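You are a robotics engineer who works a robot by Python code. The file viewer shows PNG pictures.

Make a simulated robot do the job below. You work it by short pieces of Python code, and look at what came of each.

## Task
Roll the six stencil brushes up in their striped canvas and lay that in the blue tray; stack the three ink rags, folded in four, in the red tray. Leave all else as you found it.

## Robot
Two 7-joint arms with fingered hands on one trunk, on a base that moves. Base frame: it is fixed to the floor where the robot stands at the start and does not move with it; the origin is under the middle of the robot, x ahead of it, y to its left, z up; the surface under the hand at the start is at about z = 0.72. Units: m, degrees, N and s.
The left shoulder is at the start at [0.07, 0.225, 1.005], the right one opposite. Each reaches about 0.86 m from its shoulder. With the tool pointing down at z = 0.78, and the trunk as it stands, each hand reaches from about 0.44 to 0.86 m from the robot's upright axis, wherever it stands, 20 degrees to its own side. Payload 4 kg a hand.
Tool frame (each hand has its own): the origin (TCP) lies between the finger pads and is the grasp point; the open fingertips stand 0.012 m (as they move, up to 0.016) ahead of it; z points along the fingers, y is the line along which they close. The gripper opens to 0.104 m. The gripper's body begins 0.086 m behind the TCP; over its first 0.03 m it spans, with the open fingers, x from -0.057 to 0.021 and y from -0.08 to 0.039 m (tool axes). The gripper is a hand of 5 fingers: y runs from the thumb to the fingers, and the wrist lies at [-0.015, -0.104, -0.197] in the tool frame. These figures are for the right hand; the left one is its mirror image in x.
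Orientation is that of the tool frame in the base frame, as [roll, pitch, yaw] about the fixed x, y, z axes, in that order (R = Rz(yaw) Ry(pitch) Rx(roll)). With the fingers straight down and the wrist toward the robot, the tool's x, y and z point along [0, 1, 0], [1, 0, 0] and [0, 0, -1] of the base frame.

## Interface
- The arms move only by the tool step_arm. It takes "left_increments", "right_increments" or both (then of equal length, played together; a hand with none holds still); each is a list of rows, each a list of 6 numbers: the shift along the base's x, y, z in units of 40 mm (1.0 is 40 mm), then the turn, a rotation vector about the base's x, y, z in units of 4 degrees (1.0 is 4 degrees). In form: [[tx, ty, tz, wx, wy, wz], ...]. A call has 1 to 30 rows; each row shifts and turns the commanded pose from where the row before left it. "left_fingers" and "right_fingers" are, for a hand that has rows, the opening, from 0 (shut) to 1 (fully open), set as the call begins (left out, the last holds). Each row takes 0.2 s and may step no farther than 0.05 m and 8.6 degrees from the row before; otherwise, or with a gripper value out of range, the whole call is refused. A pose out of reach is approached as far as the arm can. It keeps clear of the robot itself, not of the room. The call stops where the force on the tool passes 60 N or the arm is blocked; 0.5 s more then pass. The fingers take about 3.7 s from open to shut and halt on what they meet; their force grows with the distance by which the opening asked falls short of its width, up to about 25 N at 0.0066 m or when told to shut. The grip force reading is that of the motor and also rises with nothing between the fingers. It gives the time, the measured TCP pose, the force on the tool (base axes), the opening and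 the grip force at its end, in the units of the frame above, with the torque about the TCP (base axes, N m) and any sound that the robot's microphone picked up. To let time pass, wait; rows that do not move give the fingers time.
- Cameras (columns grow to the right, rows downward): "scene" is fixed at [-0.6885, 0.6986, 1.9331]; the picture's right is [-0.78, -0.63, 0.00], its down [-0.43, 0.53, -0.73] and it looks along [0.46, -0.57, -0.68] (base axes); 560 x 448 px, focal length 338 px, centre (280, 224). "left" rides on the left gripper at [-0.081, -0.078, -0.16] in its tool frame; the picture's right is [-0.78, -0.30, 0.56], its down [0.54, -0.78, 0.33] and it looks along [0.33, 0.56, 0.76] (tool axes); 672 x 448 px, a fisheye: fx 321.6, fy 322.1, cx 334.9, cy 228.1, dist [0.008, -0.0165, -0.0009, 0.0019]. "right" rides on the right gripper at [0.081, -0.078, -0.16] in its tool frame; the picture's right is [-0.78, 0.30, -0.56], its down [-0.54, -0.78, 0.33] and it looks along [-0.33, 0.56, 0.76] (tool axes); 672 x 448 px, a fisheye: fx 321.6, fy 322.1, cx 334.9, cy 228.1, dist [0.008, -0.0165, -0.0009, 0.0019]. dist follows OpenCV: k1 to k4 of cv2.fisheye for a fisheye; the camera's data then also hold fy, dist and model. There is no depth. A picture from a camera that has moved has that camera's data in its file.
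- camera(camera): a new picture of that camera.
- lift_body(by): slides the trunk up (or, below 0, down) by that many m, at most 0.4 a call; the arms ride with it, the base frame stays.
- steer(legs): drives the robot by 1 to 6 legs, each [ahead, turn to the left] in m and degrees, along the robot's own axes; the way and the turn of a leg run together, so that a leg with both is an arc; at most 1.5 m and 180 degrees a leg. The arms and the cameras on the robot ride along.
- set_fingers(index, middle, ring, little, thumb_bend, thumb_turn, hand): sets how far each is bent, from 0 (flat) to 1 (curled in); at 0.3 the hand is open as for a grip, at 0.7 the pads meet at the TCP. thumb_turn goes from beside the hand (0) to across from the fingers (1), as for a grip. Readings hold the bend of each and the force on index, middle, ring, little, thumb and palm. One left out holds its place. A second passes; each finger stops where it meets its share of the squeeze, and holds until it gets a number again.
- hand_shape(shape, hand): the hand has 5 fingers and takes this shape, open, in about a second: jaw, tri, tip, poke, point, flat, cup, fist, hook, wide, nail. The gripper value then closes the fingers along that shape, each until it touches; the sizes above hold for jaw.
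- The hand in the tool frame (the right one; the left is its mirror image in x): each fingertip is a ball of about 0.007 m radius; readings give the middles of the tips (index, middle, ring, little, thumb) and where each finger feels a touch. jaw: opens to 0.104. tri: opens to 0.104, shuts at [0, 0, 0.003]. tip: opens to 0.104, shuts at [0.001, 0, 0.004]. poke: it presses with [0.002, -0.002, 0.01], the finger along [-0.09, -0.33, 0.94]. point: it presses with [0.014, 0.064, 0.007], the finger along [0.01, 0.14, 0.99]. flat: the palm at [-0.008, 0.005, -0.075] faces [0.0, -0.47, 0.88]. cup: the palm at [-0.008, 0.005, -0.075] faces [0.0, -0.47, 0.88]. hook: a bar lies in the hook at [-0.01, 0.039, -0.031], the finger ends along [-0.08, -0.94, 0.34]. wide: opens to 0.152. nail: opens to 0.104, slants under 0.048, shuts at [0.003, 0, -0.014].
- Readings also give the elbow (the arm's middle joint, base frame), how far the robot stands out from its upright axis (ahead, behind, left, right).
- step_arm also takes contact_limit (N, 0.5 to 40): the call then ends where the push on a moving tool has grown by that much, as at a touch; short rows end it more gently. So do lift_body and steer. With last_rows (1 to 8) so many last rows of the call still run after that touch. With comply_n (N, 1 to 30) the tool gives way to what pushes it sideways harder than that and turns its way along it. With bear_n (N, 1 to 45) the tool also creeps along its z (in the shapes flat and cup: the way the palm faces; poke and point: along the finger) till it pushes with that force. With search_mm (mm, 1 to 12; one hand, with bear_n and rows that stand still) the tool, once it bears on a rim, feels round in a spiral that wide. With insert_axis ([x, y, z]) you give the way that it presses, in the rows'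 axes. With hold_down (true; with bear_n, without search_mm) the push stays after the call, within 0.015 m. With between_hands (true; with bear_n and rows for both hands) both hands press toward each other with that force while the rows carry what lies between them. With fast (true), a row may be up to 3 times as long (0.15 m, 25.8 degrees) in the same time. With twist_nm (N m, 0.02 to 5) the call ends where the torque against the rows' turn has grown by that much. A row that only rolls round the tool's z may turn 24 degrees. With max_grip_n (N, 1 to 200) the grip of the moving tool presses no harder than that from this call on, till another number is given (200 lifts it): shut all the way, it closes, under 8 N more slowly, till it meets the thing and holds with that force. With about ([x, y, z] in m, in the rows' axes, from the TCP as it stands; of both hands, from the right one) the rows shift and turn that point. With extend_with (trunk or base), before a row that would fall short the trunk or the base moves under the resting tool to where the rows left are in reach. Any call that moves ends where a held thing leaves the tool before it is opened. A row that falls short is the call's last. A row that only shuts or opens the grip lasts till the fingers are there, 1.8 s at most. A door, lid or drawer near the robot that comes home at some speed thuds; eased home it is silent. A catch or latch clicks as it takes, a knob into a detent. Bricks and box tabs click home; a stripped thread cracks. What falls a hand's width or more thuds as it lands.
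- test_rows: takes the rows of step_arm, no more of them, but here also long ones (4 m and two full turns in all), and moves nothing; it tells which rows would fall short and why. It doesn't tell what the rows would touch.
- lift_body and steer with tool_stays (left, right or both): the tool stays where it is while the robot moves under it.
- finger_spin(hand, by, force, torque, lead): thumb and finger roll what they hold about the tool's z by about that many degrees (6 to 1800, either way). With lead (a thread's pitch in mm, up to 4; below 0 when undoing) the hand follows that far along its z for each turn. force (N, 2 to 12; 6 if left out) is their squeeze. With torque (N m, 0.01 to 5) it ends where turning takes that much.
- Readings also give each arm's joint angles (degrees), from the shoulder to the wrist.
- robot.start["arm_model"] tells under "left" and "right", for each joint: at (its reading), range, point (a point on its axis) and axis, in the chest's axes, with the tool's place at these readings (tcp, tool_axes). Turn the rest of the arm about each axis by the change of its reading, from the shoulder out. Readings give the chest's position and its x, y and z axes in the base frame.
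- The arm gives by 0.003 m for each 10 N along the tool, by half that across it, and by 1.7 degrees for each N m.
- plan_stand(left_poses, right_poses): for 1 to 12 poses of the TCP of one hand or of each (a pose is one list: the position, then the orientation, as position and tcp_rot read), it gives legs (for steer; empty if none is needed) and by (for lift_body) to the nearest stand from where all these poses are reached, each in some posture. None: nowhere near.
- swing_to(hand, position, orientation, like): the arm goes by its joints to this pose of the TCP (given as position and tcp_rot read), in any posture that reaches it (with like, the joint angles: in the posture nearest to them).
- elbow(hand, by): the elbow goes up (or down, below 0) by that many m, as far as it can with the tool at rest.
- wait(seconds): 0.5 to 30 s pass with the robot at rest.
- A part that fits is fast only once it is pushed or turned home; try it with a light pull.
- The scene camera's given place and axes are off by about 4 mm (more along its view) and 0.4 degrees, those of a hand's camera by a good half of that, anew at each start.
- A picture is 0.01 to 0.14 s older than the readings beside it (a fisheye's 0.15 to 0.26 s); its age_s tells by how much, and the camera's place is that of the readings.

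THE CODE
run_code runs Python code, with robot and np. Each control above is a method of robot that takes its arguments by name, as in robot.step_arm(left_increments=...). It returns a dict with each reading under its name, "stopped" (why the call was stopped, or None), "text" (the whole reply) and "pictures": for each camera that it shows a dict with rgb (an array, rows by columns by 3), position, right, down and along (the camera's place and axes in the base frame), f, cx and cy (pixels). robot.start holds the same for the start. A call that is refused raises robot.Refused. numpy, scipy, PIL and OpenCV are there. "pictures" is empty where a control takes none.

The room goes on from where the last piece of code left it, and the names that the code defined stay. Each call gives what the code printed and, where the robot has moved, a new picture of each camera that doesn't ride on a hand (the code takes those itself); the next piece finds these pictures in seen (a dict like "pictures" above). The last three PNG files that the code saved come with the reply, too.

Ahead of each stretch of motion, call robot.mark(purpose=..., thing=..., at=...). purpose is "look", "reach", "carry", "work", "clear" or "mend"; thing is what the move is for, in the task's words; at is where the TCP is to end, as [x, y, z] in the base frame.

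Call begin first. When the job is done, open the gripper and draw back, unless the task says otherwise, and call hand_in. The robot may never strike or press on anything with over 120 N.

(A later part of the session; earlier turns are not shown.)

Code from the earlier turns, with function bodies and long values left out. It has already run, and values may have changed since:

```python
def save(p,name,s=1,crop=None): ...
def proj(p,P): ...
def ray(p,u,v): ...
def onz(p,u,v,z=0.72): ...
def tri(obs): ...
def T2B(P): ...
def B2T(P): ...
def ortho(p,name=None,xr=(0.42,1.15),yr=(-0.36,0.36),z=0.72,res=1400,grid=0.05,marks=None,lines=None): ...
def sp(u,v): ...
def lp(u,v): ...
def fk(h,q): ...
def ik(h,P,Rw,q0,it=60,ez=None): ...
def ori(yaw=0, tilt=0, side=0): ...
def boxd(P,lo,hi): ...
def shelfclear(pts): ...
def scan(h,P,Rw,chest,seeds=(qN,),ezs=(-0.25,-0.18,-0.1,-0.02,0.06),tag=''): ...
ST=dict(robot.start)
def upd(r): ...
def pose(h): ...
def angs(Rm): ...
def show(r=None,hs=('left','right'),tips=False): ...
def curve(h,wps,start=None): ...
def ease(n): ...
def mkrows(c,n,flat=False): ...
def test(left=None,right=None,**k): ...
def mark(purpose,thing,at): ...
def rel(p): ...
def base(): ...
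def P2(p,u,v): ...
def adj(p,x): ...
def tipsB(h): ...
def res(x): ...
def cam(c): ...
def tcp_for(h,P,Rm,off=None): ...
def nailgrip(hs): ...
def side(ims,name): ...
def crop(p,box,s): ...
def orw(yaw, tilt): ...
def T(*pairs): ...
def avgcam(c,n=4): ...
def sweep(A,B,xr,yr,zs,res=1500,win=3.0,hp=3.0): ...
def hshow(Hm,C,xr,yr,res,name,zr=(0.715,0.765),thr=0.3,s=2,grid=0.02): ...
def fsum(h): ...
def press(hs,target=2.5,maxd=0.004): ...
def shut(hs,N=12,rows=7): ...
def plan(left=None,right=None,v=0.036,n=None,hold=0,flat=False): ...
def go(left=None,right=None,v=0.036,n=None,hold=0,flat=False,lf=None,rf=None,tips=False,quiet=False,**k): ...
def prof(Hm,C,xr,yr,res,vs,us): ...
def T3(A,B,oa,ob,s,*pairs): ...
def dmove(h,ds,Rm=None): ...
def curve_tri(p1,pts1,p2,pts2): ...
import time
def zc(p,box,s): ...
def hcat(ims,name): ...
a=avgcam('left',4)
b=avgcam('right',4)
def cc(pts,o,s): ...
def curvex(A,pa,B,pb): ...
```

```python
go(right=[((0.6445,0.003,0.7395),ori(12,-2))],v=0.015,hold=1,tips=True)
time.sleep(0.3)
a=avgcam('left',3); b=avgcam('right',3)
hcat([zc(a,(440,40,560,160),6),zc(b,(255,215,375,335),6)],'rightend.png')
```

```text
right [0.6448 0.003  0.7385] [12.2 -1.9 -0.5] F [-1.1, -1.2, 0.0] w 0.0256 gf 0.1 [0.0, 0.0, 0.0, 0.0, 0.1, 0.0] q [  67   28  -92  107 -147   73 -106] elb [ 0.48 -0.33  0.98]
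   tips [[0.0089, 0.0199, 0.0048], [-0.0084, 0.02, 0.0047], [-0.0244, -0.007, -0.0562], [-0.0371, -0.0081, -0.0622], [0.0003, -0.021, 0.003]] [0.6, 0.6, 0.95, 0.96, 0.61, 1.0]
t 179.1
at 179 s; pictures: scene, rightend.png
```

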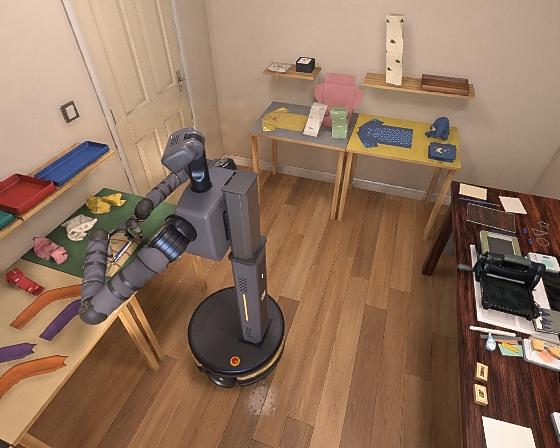

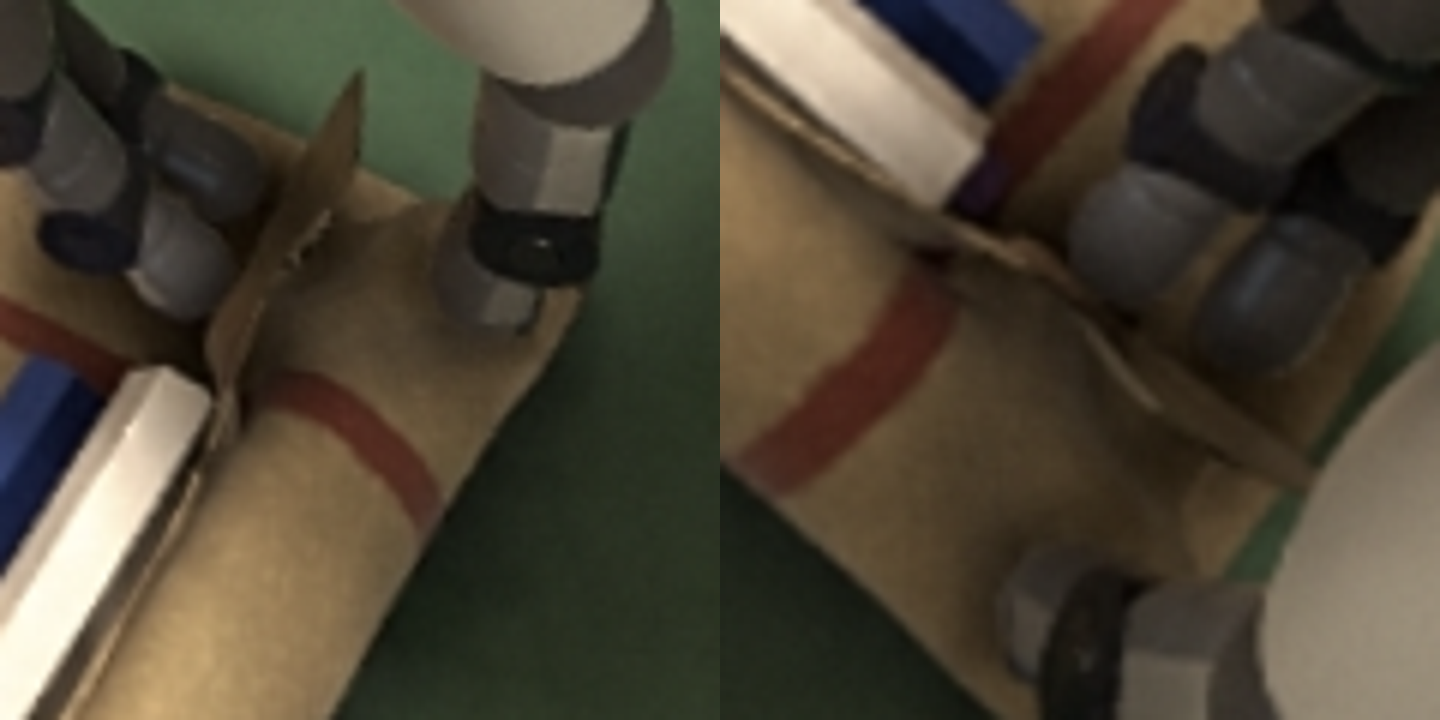

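```python
R_=ori(12,-2)
go(right=[((0.6535,0.004,0.7435),R_)],n=4,hold=4,rf=0,max_grip_n=12,tips=True)
time.sleep(0.3)
a=avgcam('left',2); b=avgcam('right',2)
hcat([zc(a,(440,40,560,160),6),zc(b,(255,215,375,335),6)],'rightend.png')
```

```text
right [0.6536 0.0034 0.7433] [11.7 -2.   0. ] F [0.2, -0.1, -0.7] w 0.0 gf 12.2 [0.0, 0.0, 0.1, 0.0, 0.0, 0.0] q [  68   28  -91  106 -146   72 -106] elb [ 0.48 -0.33  0.98]
   tips [[0.0103, 0.0025, 0.0034], [-0.0074, 0.0048, 0.0053], [-0.0245, -0.0068, -0.0607], [-0.036, -0.0085, -0.0666], [0.0009, -0.0064, 0.0055]] [0.7, 0.7, 0.99, 0.99, 0.7, 1.0]
t 181.3
at 181 s; pictures: scene, rightend.png
```

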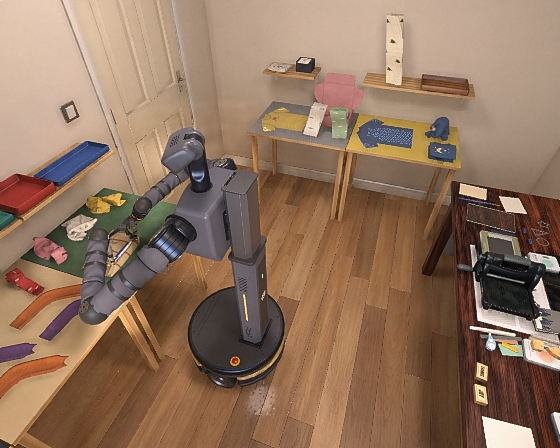

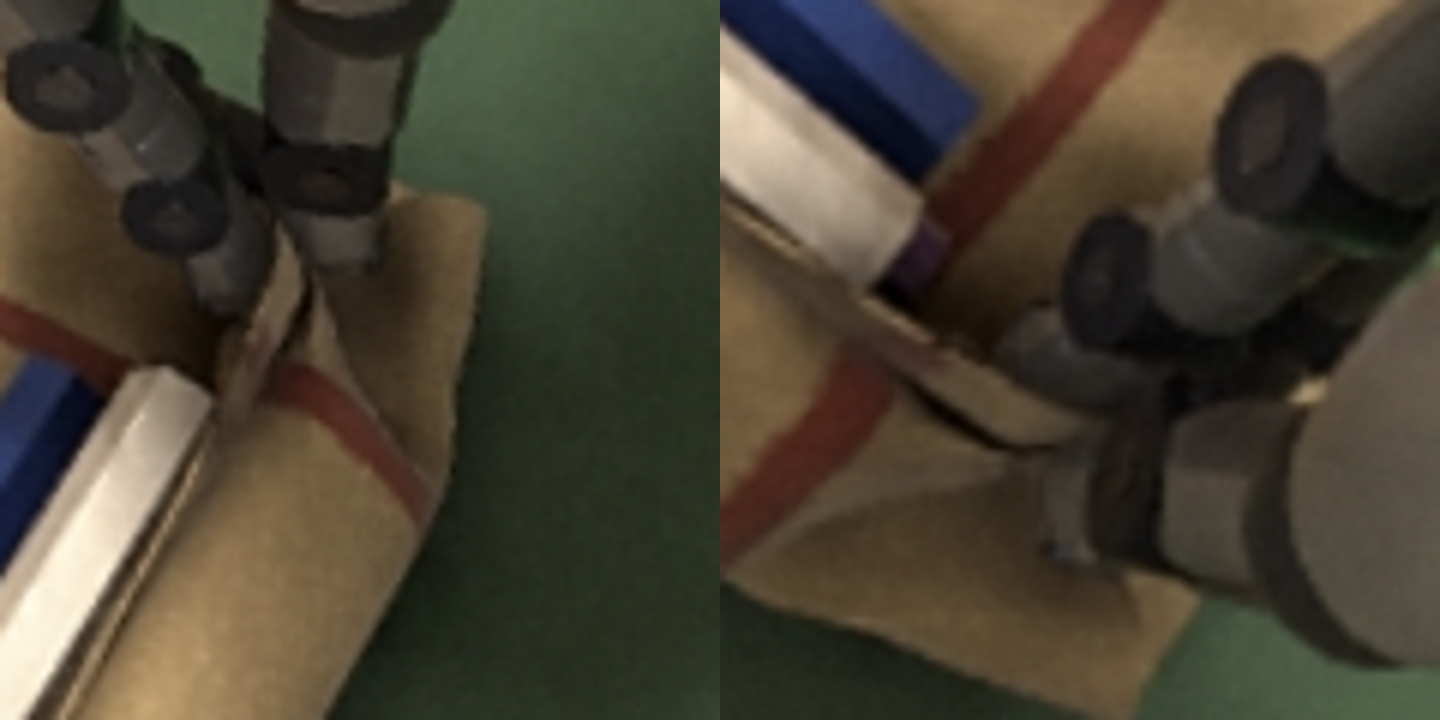

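```python
go(right=[((0.6525,0.004,0.7505),R_)],n=3,hold=1,rf=0.16,tips=True)
time.sleep(0.3)
a=avgcam('left',2); b=avgcam('right',2)
hcat([zc(a,(440,40,560,160),6),zc(b,(255,215,375,335),6)],'rightend.png')
```

```text
right [0.6529 0.0044 0.7507] [12.2 -2.1  0.5] F [0.9, -0.5, -0.6] w 0.0192 gf 0.1 [0.0, 0.0, 0.1, 0.1, 0.1, 0.0] q [  68   28  -90  106 -145   72 -107] elb [ 0.48 -0.33  0.98]
   tips [[0.008, 0.0167, 0.0042], [-0.0085, 0.0154, 0.0027], [-0.0255, -0.0071, -0.0558], [-0.0372, -0.0078, -0.0616], [0.0006, -0.0159, 0.0026]] [0.64, 0.64, 0.95, 0.96, 0.63, 1.0]
t 182.4
at 182 s; pictures: scene, rightend.png
```

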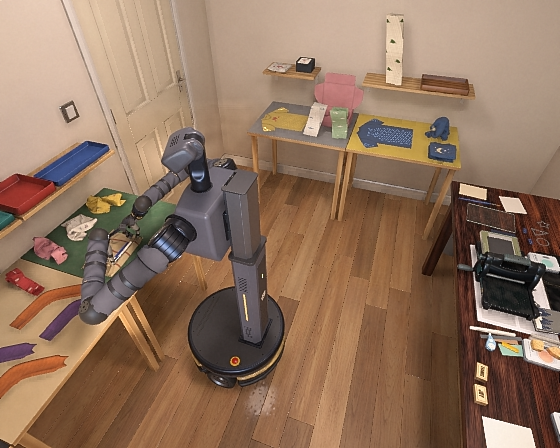

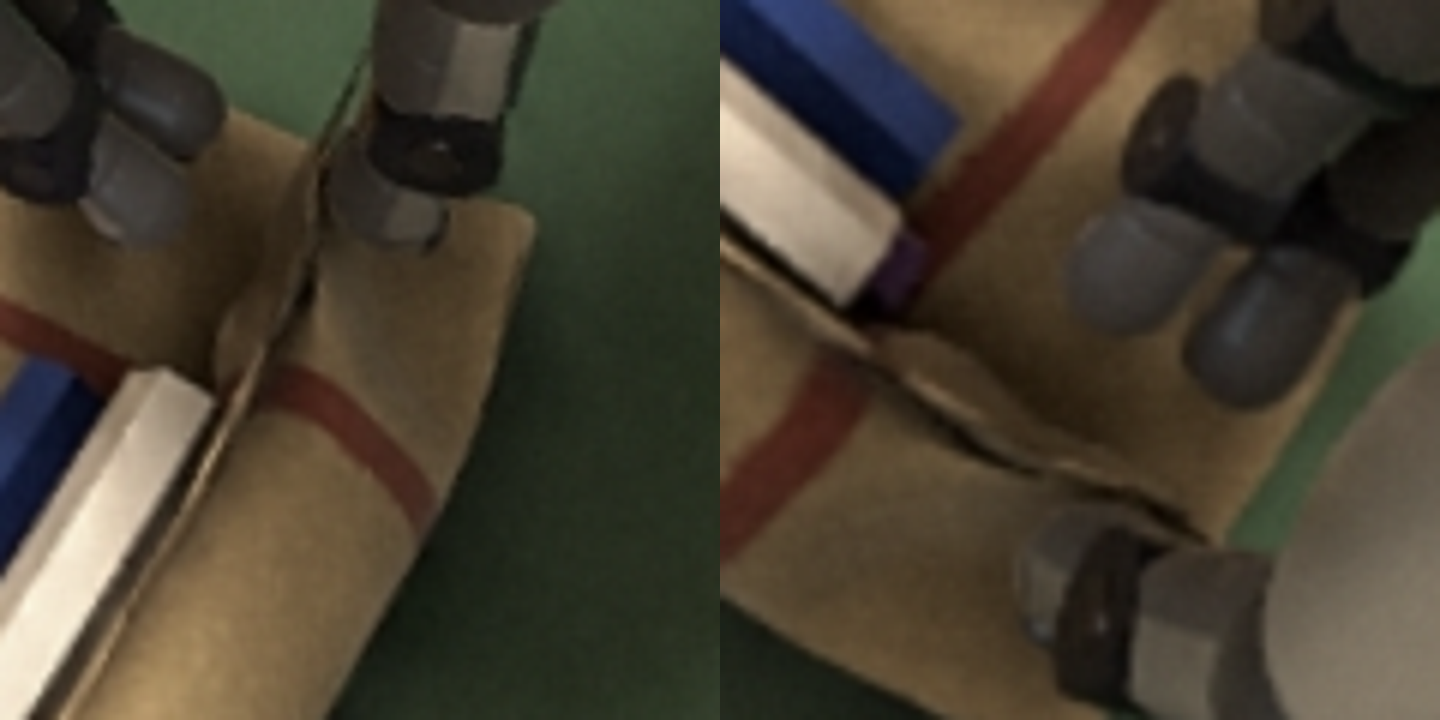

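```python
go(right=[((0.648,0.004,0.751),R_)],n=3,hold=4,rf=0,max_grip_n=12,tips=True)
go(right=[((0.650,0.004,0.768),R_)],v=0.008,tips=False)
time.sleep(0.3)
a=avgcam('left',2); b=avgcam('right',2)
save(a,'l.png',2); save(b,'r.png',2)
hcat([zc(a,(440,30,560,150),6),zc(b,(255,215,375,335),6)],'rightend.png')
```

```text
right [0.6476 0.0043 0.7513] [12.2 -2.   0. ] F [6.9, 5.5, -0.3] w 0.0 gf 12.1 [0.1, 0.1, 0.0, 0.0, 0.0, 0.1] q [  68   28  -91  108 -145   73 -106] elb [ 0.48 -0.33  0.98]
   tips [[0.0086, 0.0017, 0.0037], [-0.01, 0.0025, 0.0049], [-0.0245, -0.0076, -0.0583], [-0.0361, -0.0069, -0.0651], [-0.001, -0.0068, 0.0041]] [0.71, 0.71, 0.97, 0.98, 0.7, 1.0]
t 184.3
right [0.65   0.0041 0.7678] [11.7 -2.  -0.5] F [0.3, -0.2, -0.3] w 0.0 gf 11.8 [0.1, 0.1, 0.1, 0.0, 0.0, 0.1] q [  70   28  -90  108 -143   75 -106] elb [ 0.49 -0.33  0.99]
t 185.6
at 186 s; pictures: scene, l.png, r.png, rightend.png
```

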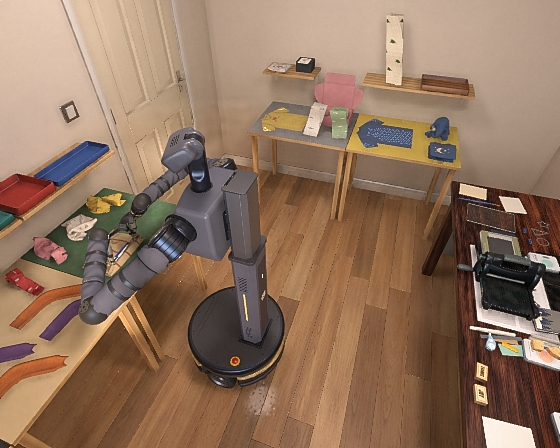

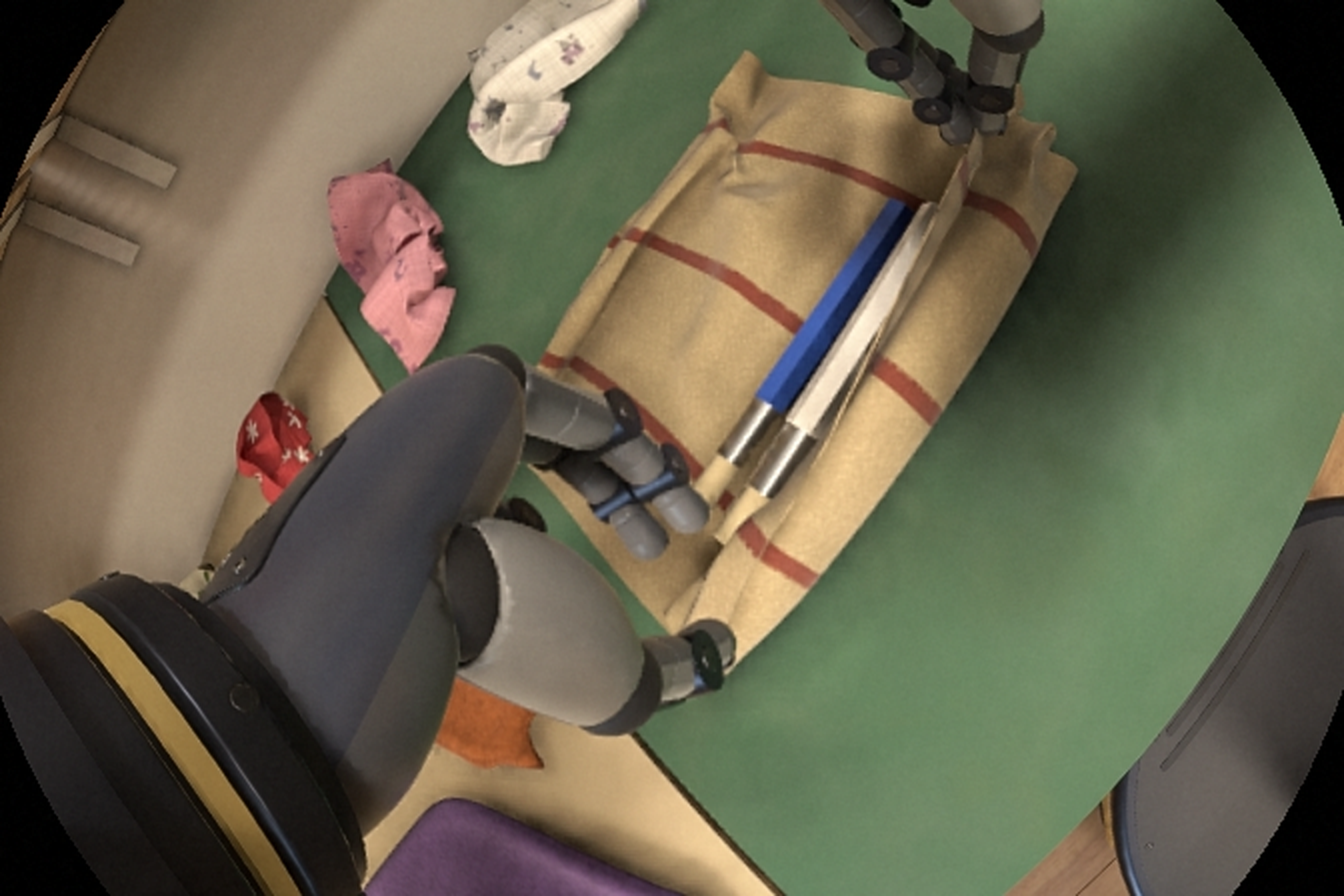

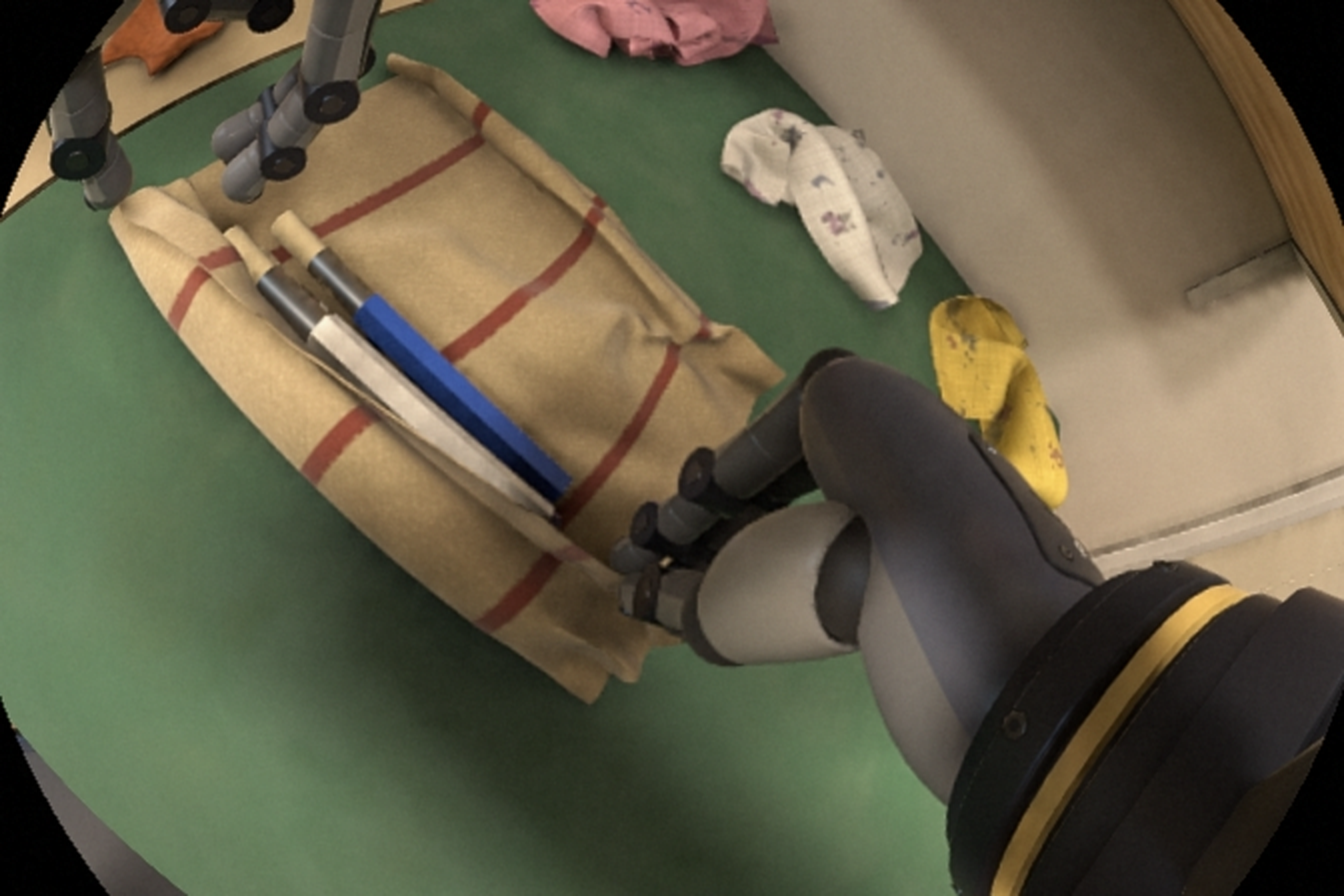

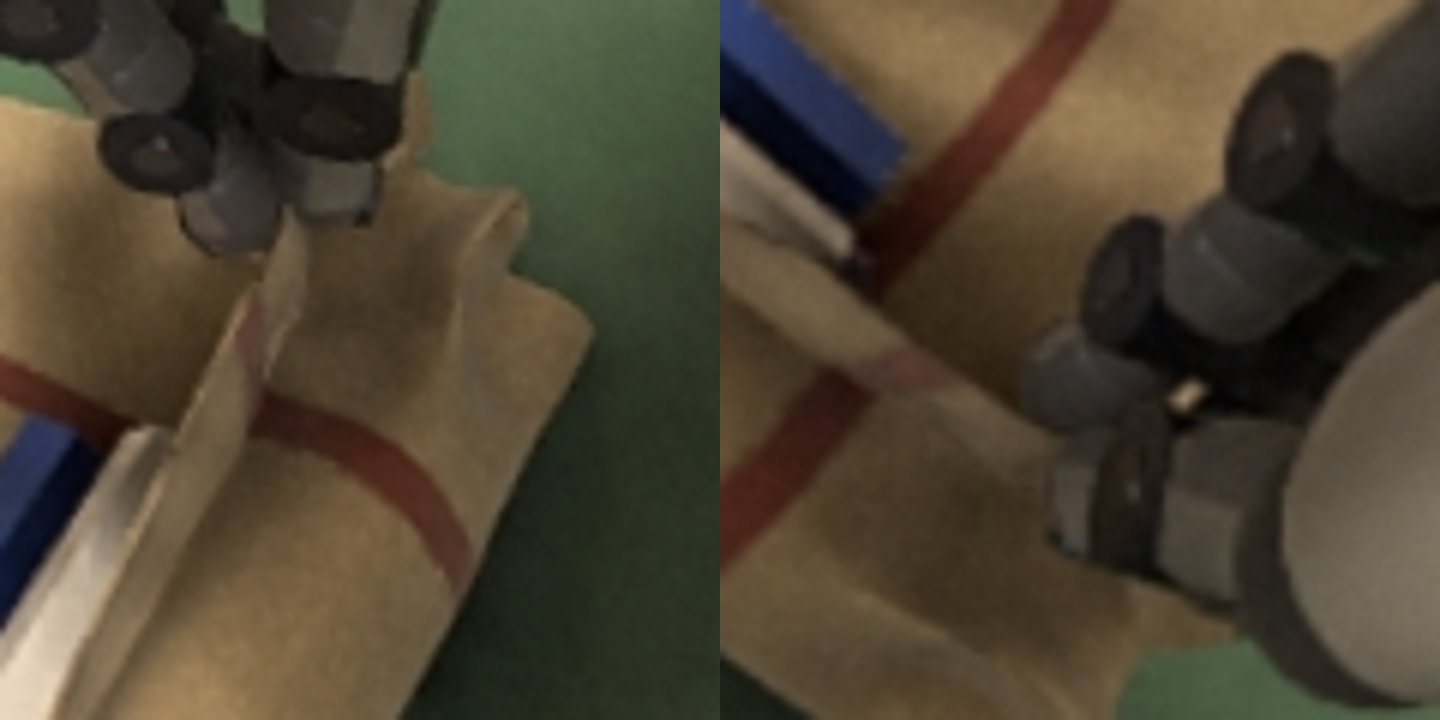

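```python
go(right=[((0.652,0.006,0.790),R_)],v=0.008,tips=False)
time.sleep(0.3)
a=avgcam('left',3); b=avgcam('right',3)
save(a,'l.png',2); save(b,'r.png',2)
hcat([zc(a,(320,190,470,340),5),zc(b,(50,80,200,230),5)],'leftend.png')
```

```text
right [0.6517 0.0053 0.7907] [11.7 -2.   0. ] F [0.3, 0.4, -0.3] w 0.0 gf 12.1 [0.1, 0.0, 0.1, 0.0, 0.0, 0.0] q [  72   28  -88  109 -140   77 -107] elb [ 0.49 -0.33  1.  ]
t 186.8
at 187 s; pictures: scene, l.png, r.png, leftend.png
```

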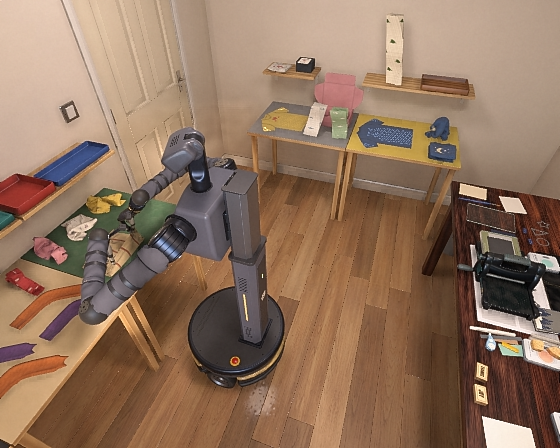

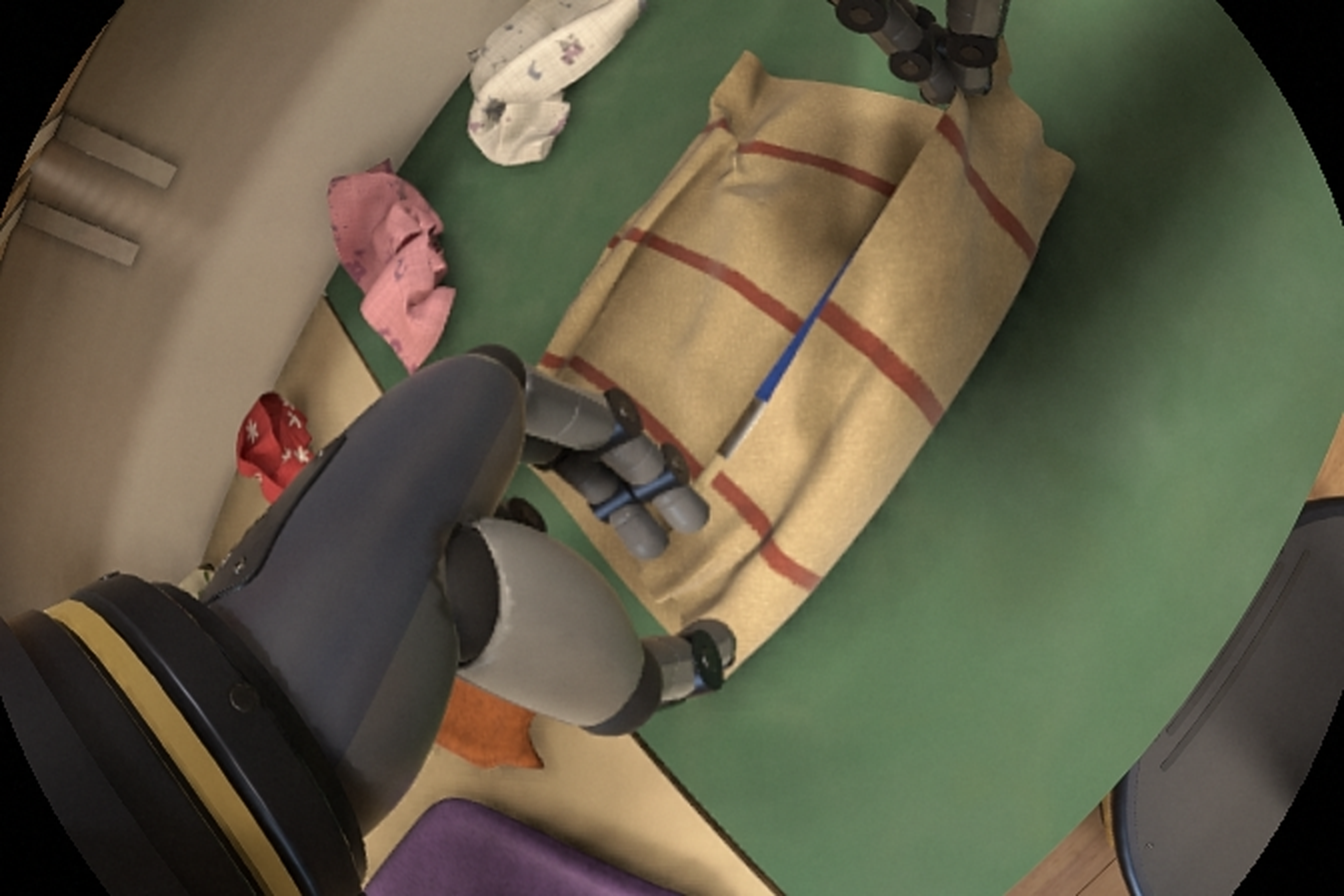

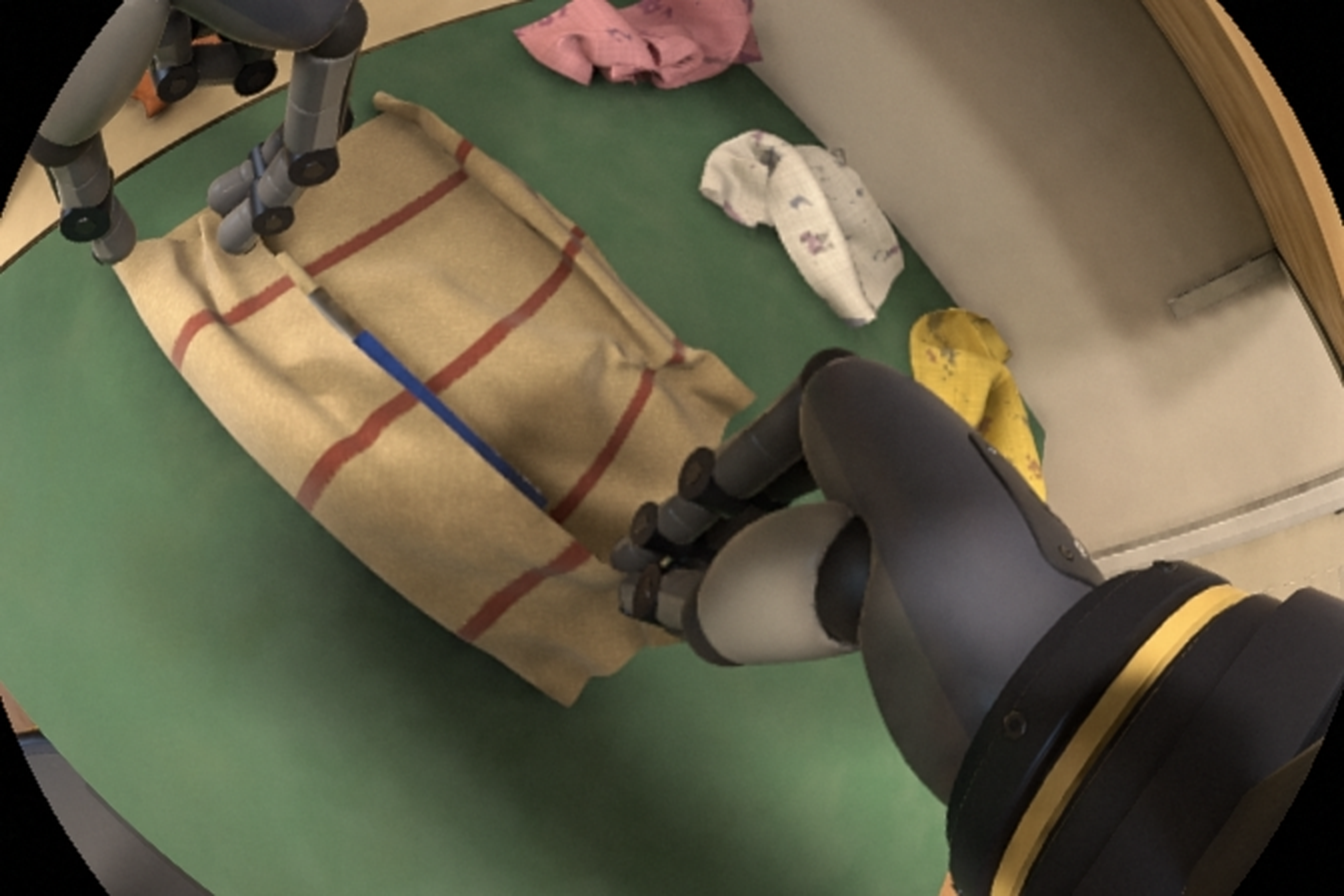

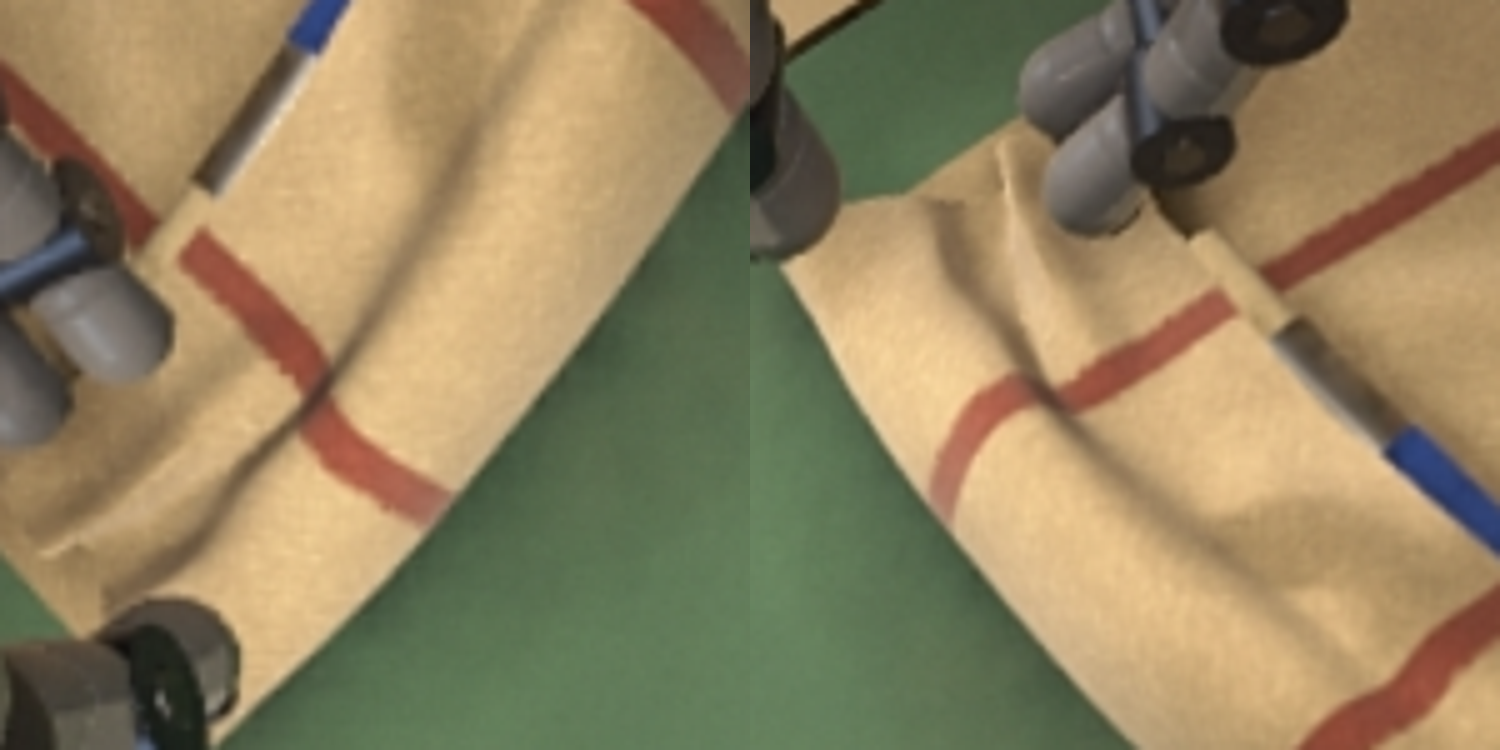

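```python
mark('work','striped canvas, inner flap',(0.682,0.006,0.742))
go(right=[((0.672,0.005,0.772),ori(12,-10)),((0.684,0.004,0.745),ori(12,-20))],v=0.015,hold=1)
time.sleep(0.3)
a=avgcam('left',3); b=avgcam('right',3)
save(a,'l.png',2); save(b,'r.png',2)
```

```text
right [0.6844 0.0042 0.7452] [ 12.2 -19.8   0.3] F [-1.2, -0.6, 0.6] w 0.0 gf 11.8 [0.1, 0.0, 0.1, 0.0, 0.0, 0.0] q [  72   20  -87   84 -120   74 -125] elb [ 0.51 -0.29  1.  ]
t 189.4
at 190 s; pictures: scene, l.png, r.png
```

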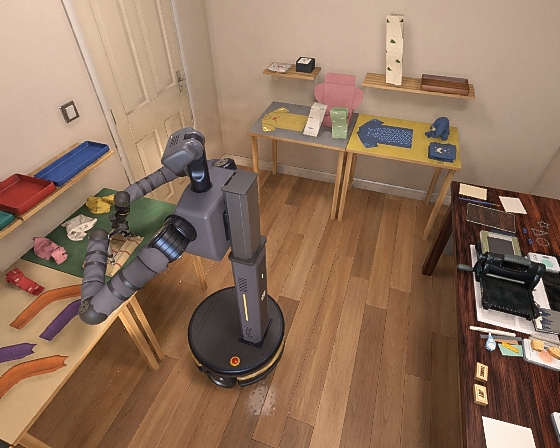

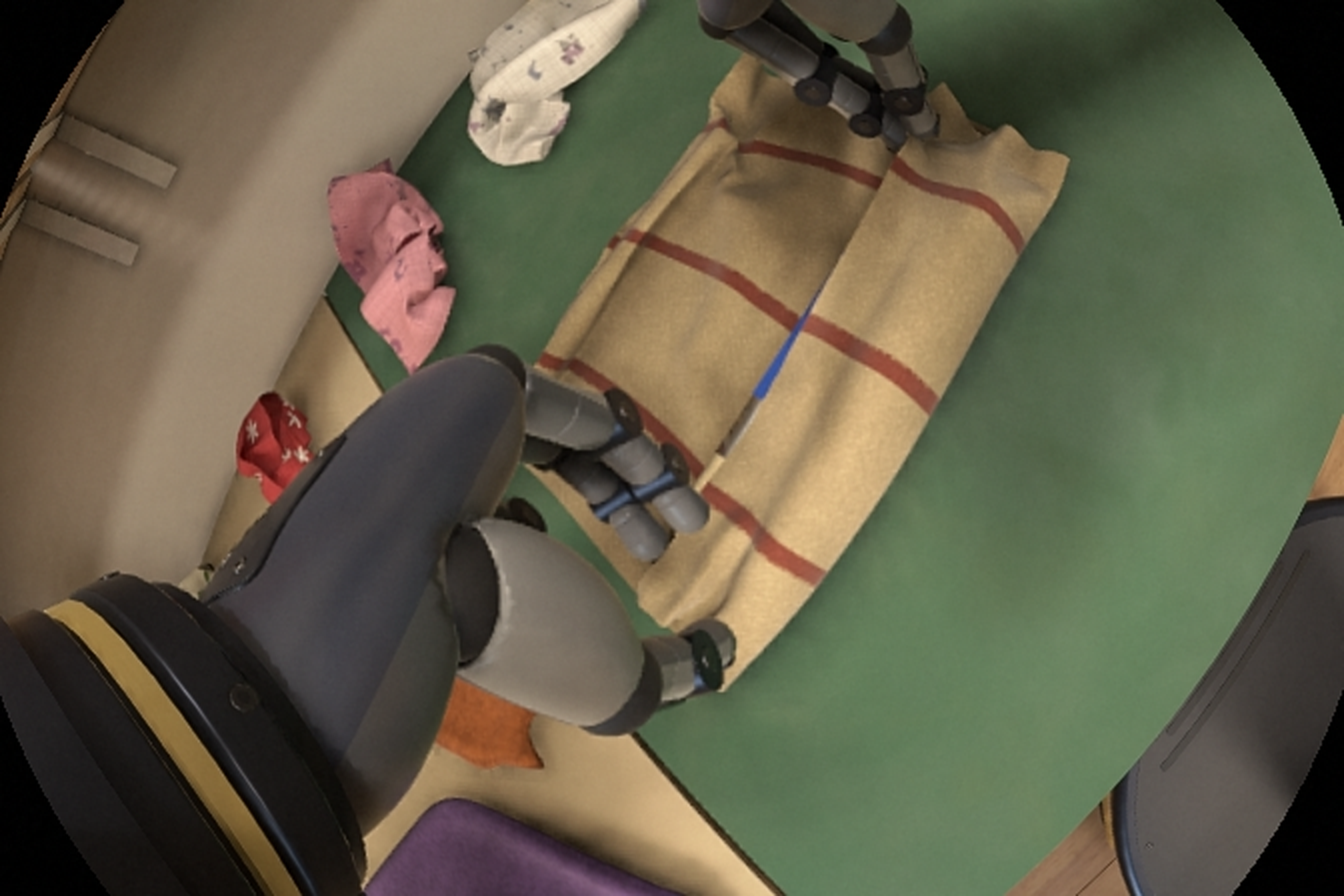

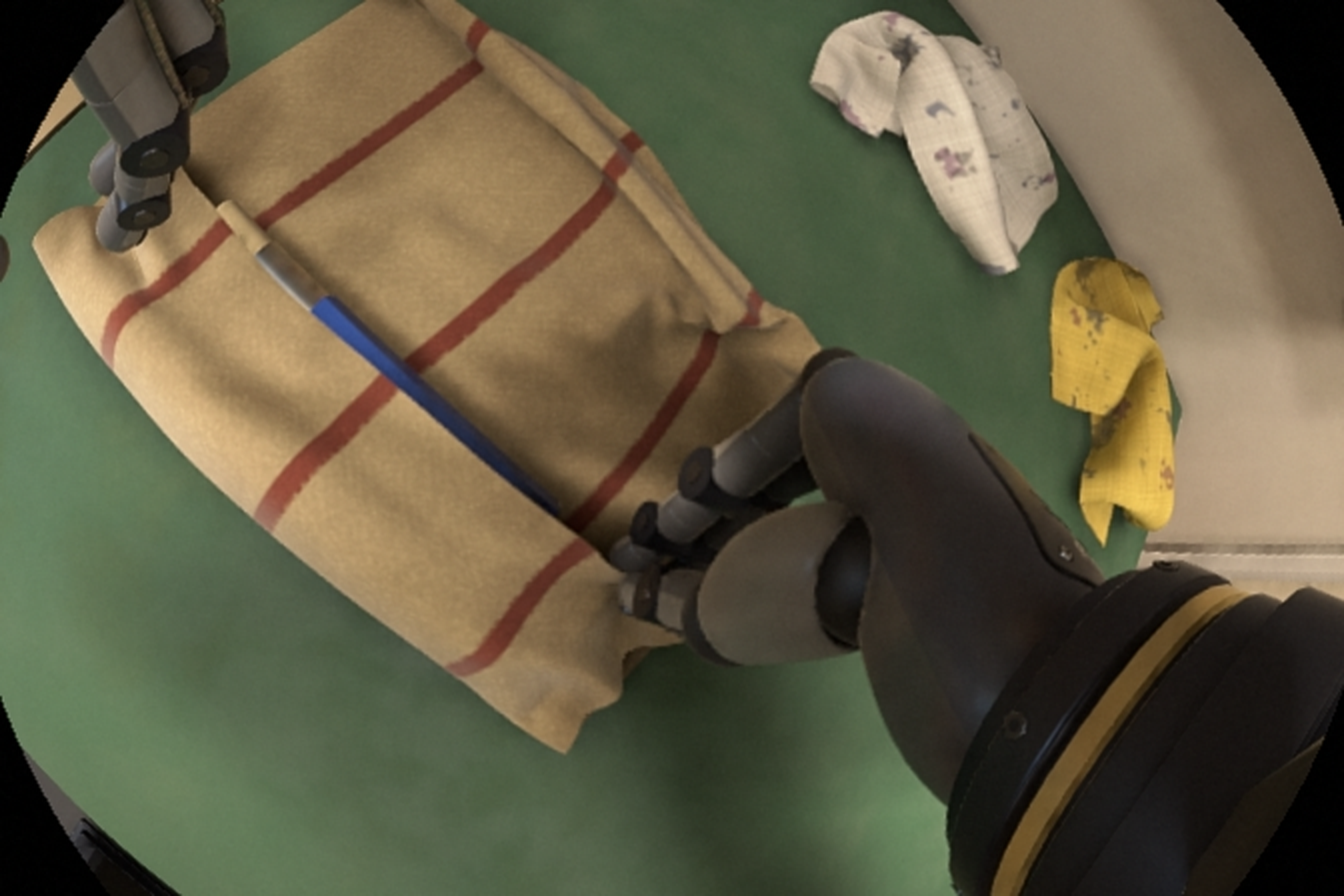

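```python
ortho(a,'oa.png',xr=(0.56,0.86),yr=(-0.06,0.28),z=0.7215,res=3000,grid=0.02)
ortho(b,'ob.png',xr=(0.56,0.86),yr=(-0.06,0.28),z=0.7215,res=3000,grid=0.02)
print(B2T(a['position']),B2T(b['position']))
hcat([zc(a,(255,20,415,200),5),zc(b,(170,0,420,200),4)],'far.png')
```

```text
[0.54513934 0.13998124 0.95172242] [0.64791469 0.07957085 0.92852291]
at 190 s; pictures: oa.png, ob.png, far.png
```

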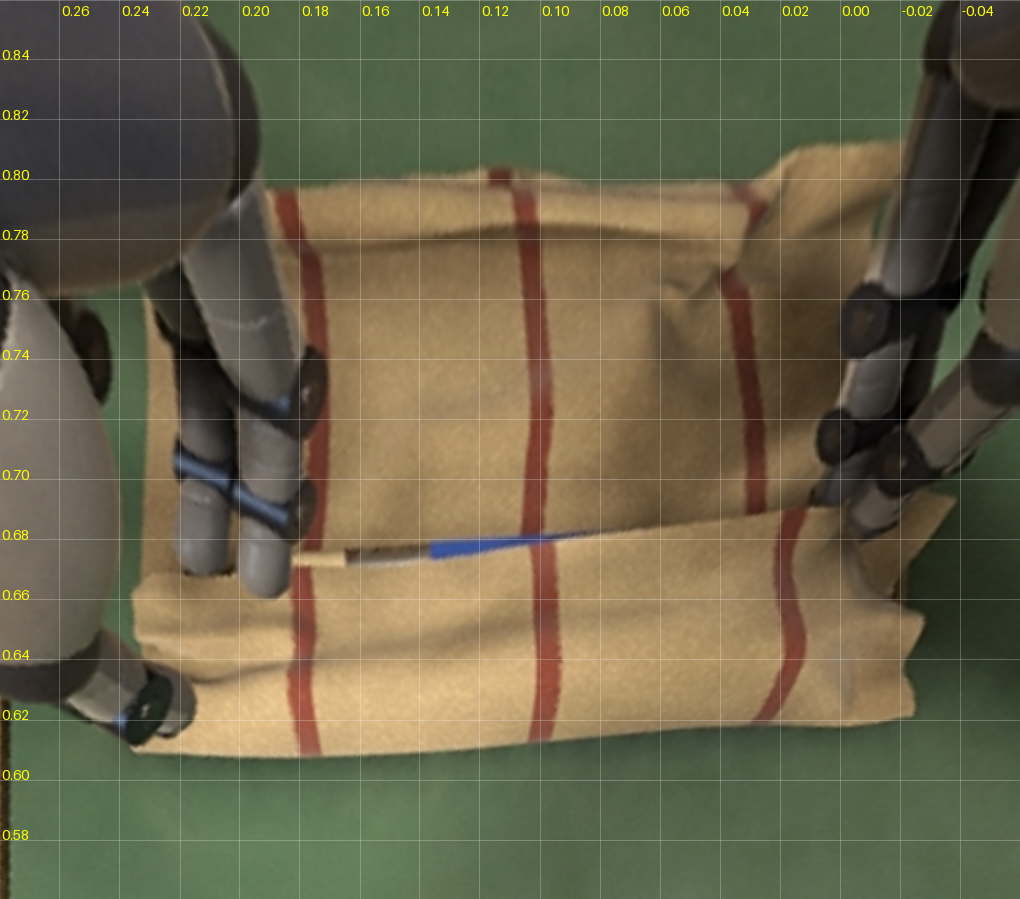

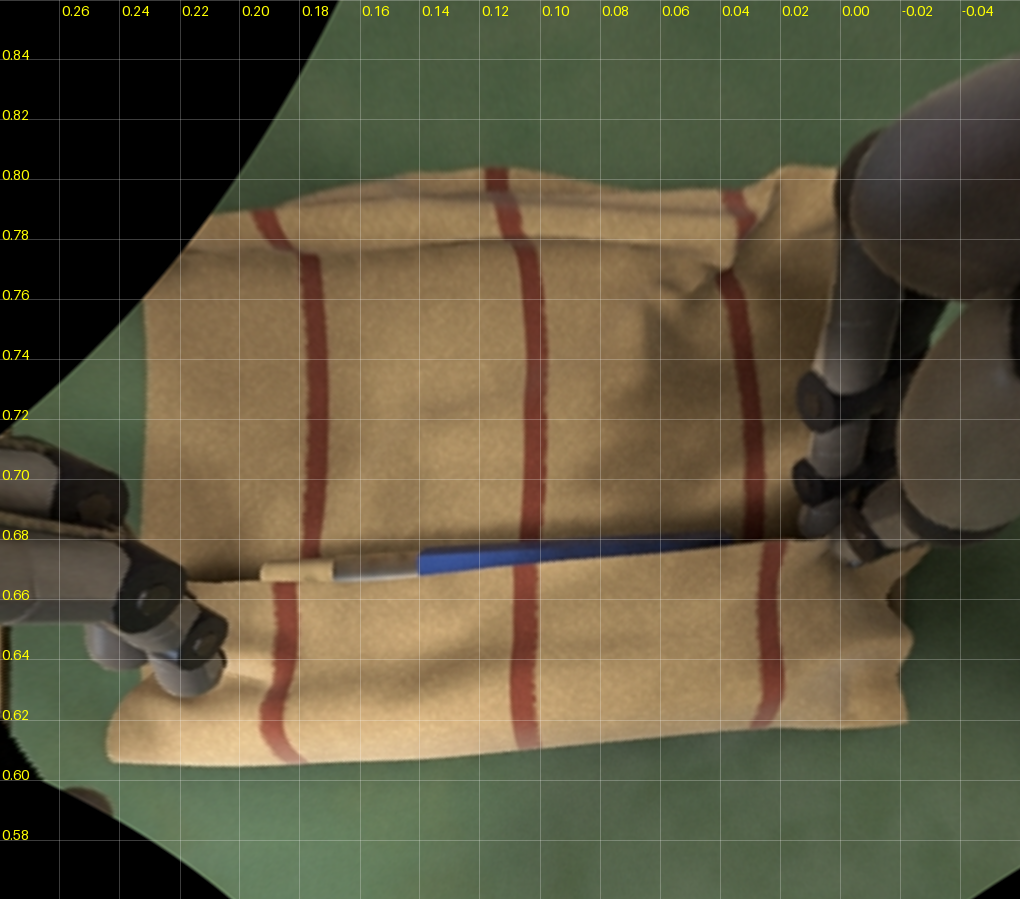

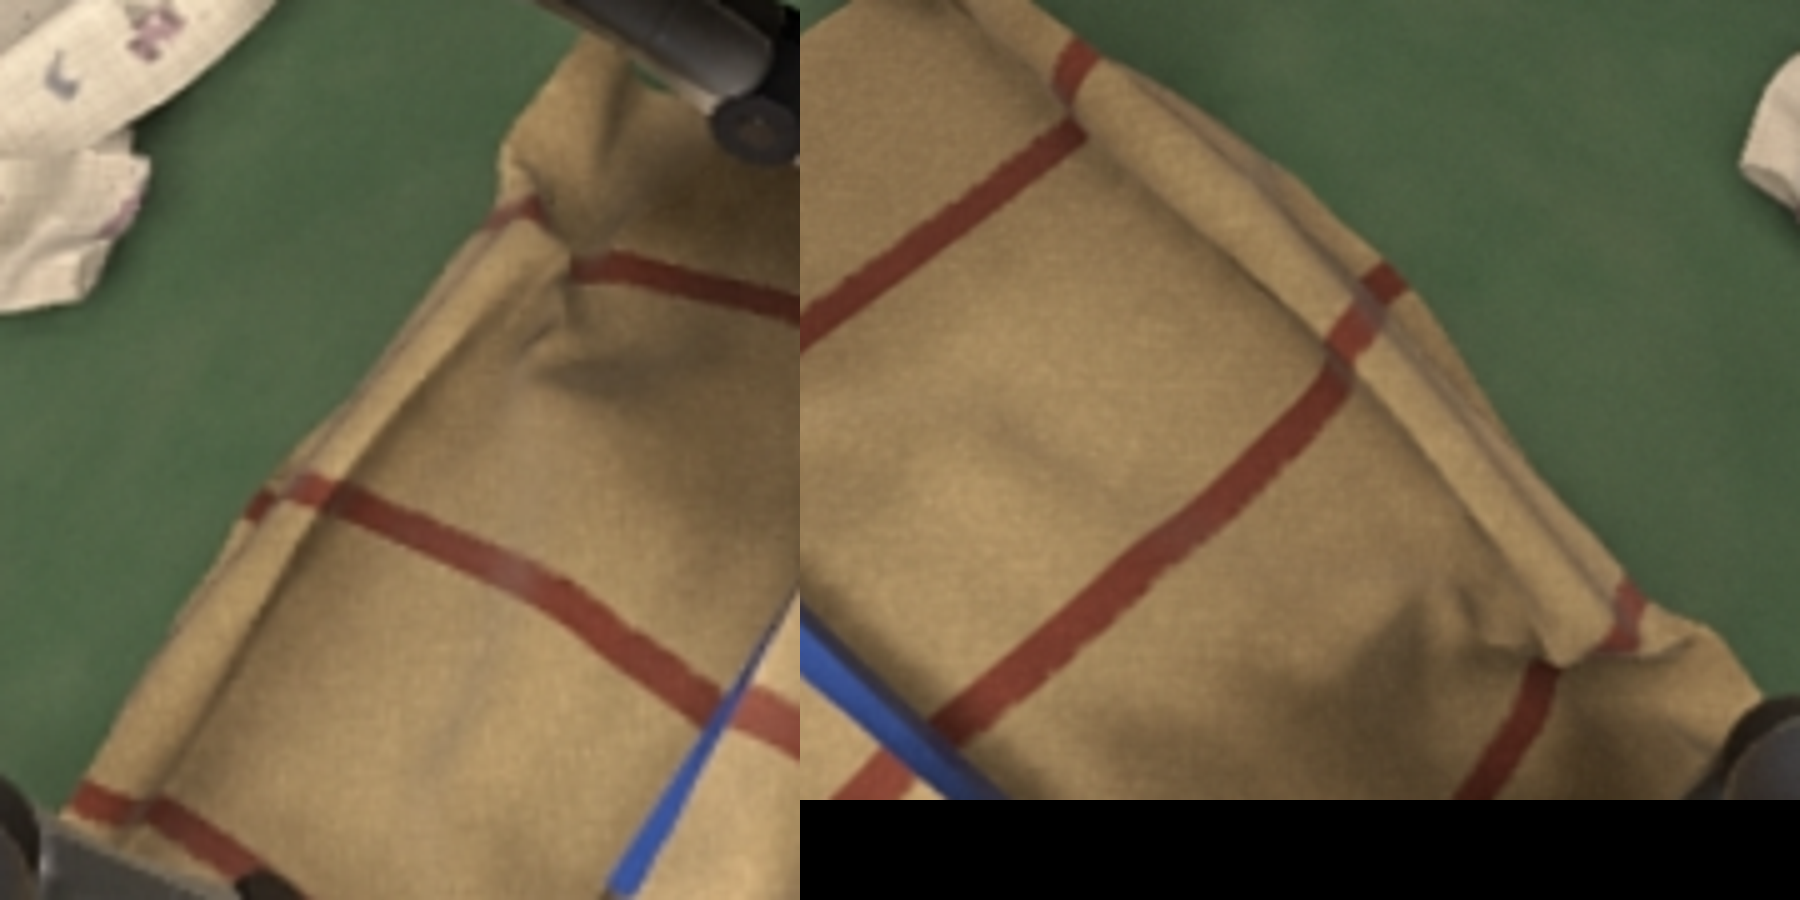

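```python
mark('reach','striped canvas, far edge',(0.785,0.012,0.736))
go(right=[((0.684,0.004,0.748),ori(12,-20))],n=2,rf=0.26,quiet=True)
L=[((0.778,0.206,0.768),ori(-14,-1.5))]
Rr=[((0.695,0.005,0.772),ori(12,-14)),((0.786,0.012,0.768),ori(14,-1.5))]
print(test(left=L,right=Rr)['text'][:300])
go(left=L,right=Rr,v=0.03,hold=1,lf=0.26)
time.sleep(0.3)
a=avgcam('left',3); b=avgcam('right',3)
save(a,'l.png',2); save(b,'r.png',2)
```

```text
6 rows: every row is in reach
every row is in reach
left fingertips at the last pose, as now bent (base frame): [[0.679, 0.456, 0.764], [0.677, 0.474, 0.764], [0.65, 0.487, 0.824], [0.648, 0.498, 0.83], [0.636, 0.461, 0.766]]
right fingertips at the last pose, as now bent (base frame): [[0.746, 0.302, 0.764], [0.755, 0.288, 0.76
left [0.7779 0.2067 0.7681] [-13.9  -1.5   0.1] F [3.0, 2.3, -2.5] w 0.0274 gf 0.2 [0.0, 0.0, 0.0, 0.0, 0.0, 0.0] q [ 53  35 -56  86  43 -66  30] elb [0.44 0.43 0.94]
right [0.7858 0.0116 0.7679] [14.  -1.4 -0.1] F [-0.7, 0.4, -0.6] w 0.0269 gf 0.0 [0.1, 0.0, 0.0, 0.1, 0.0, 0.0] q [  74   18  -88   76 -132   59 -127] elb [ 0.51 -0.28  1.01]
t 192.5
at 192 s; pictures: scene, l.png, r.png
```

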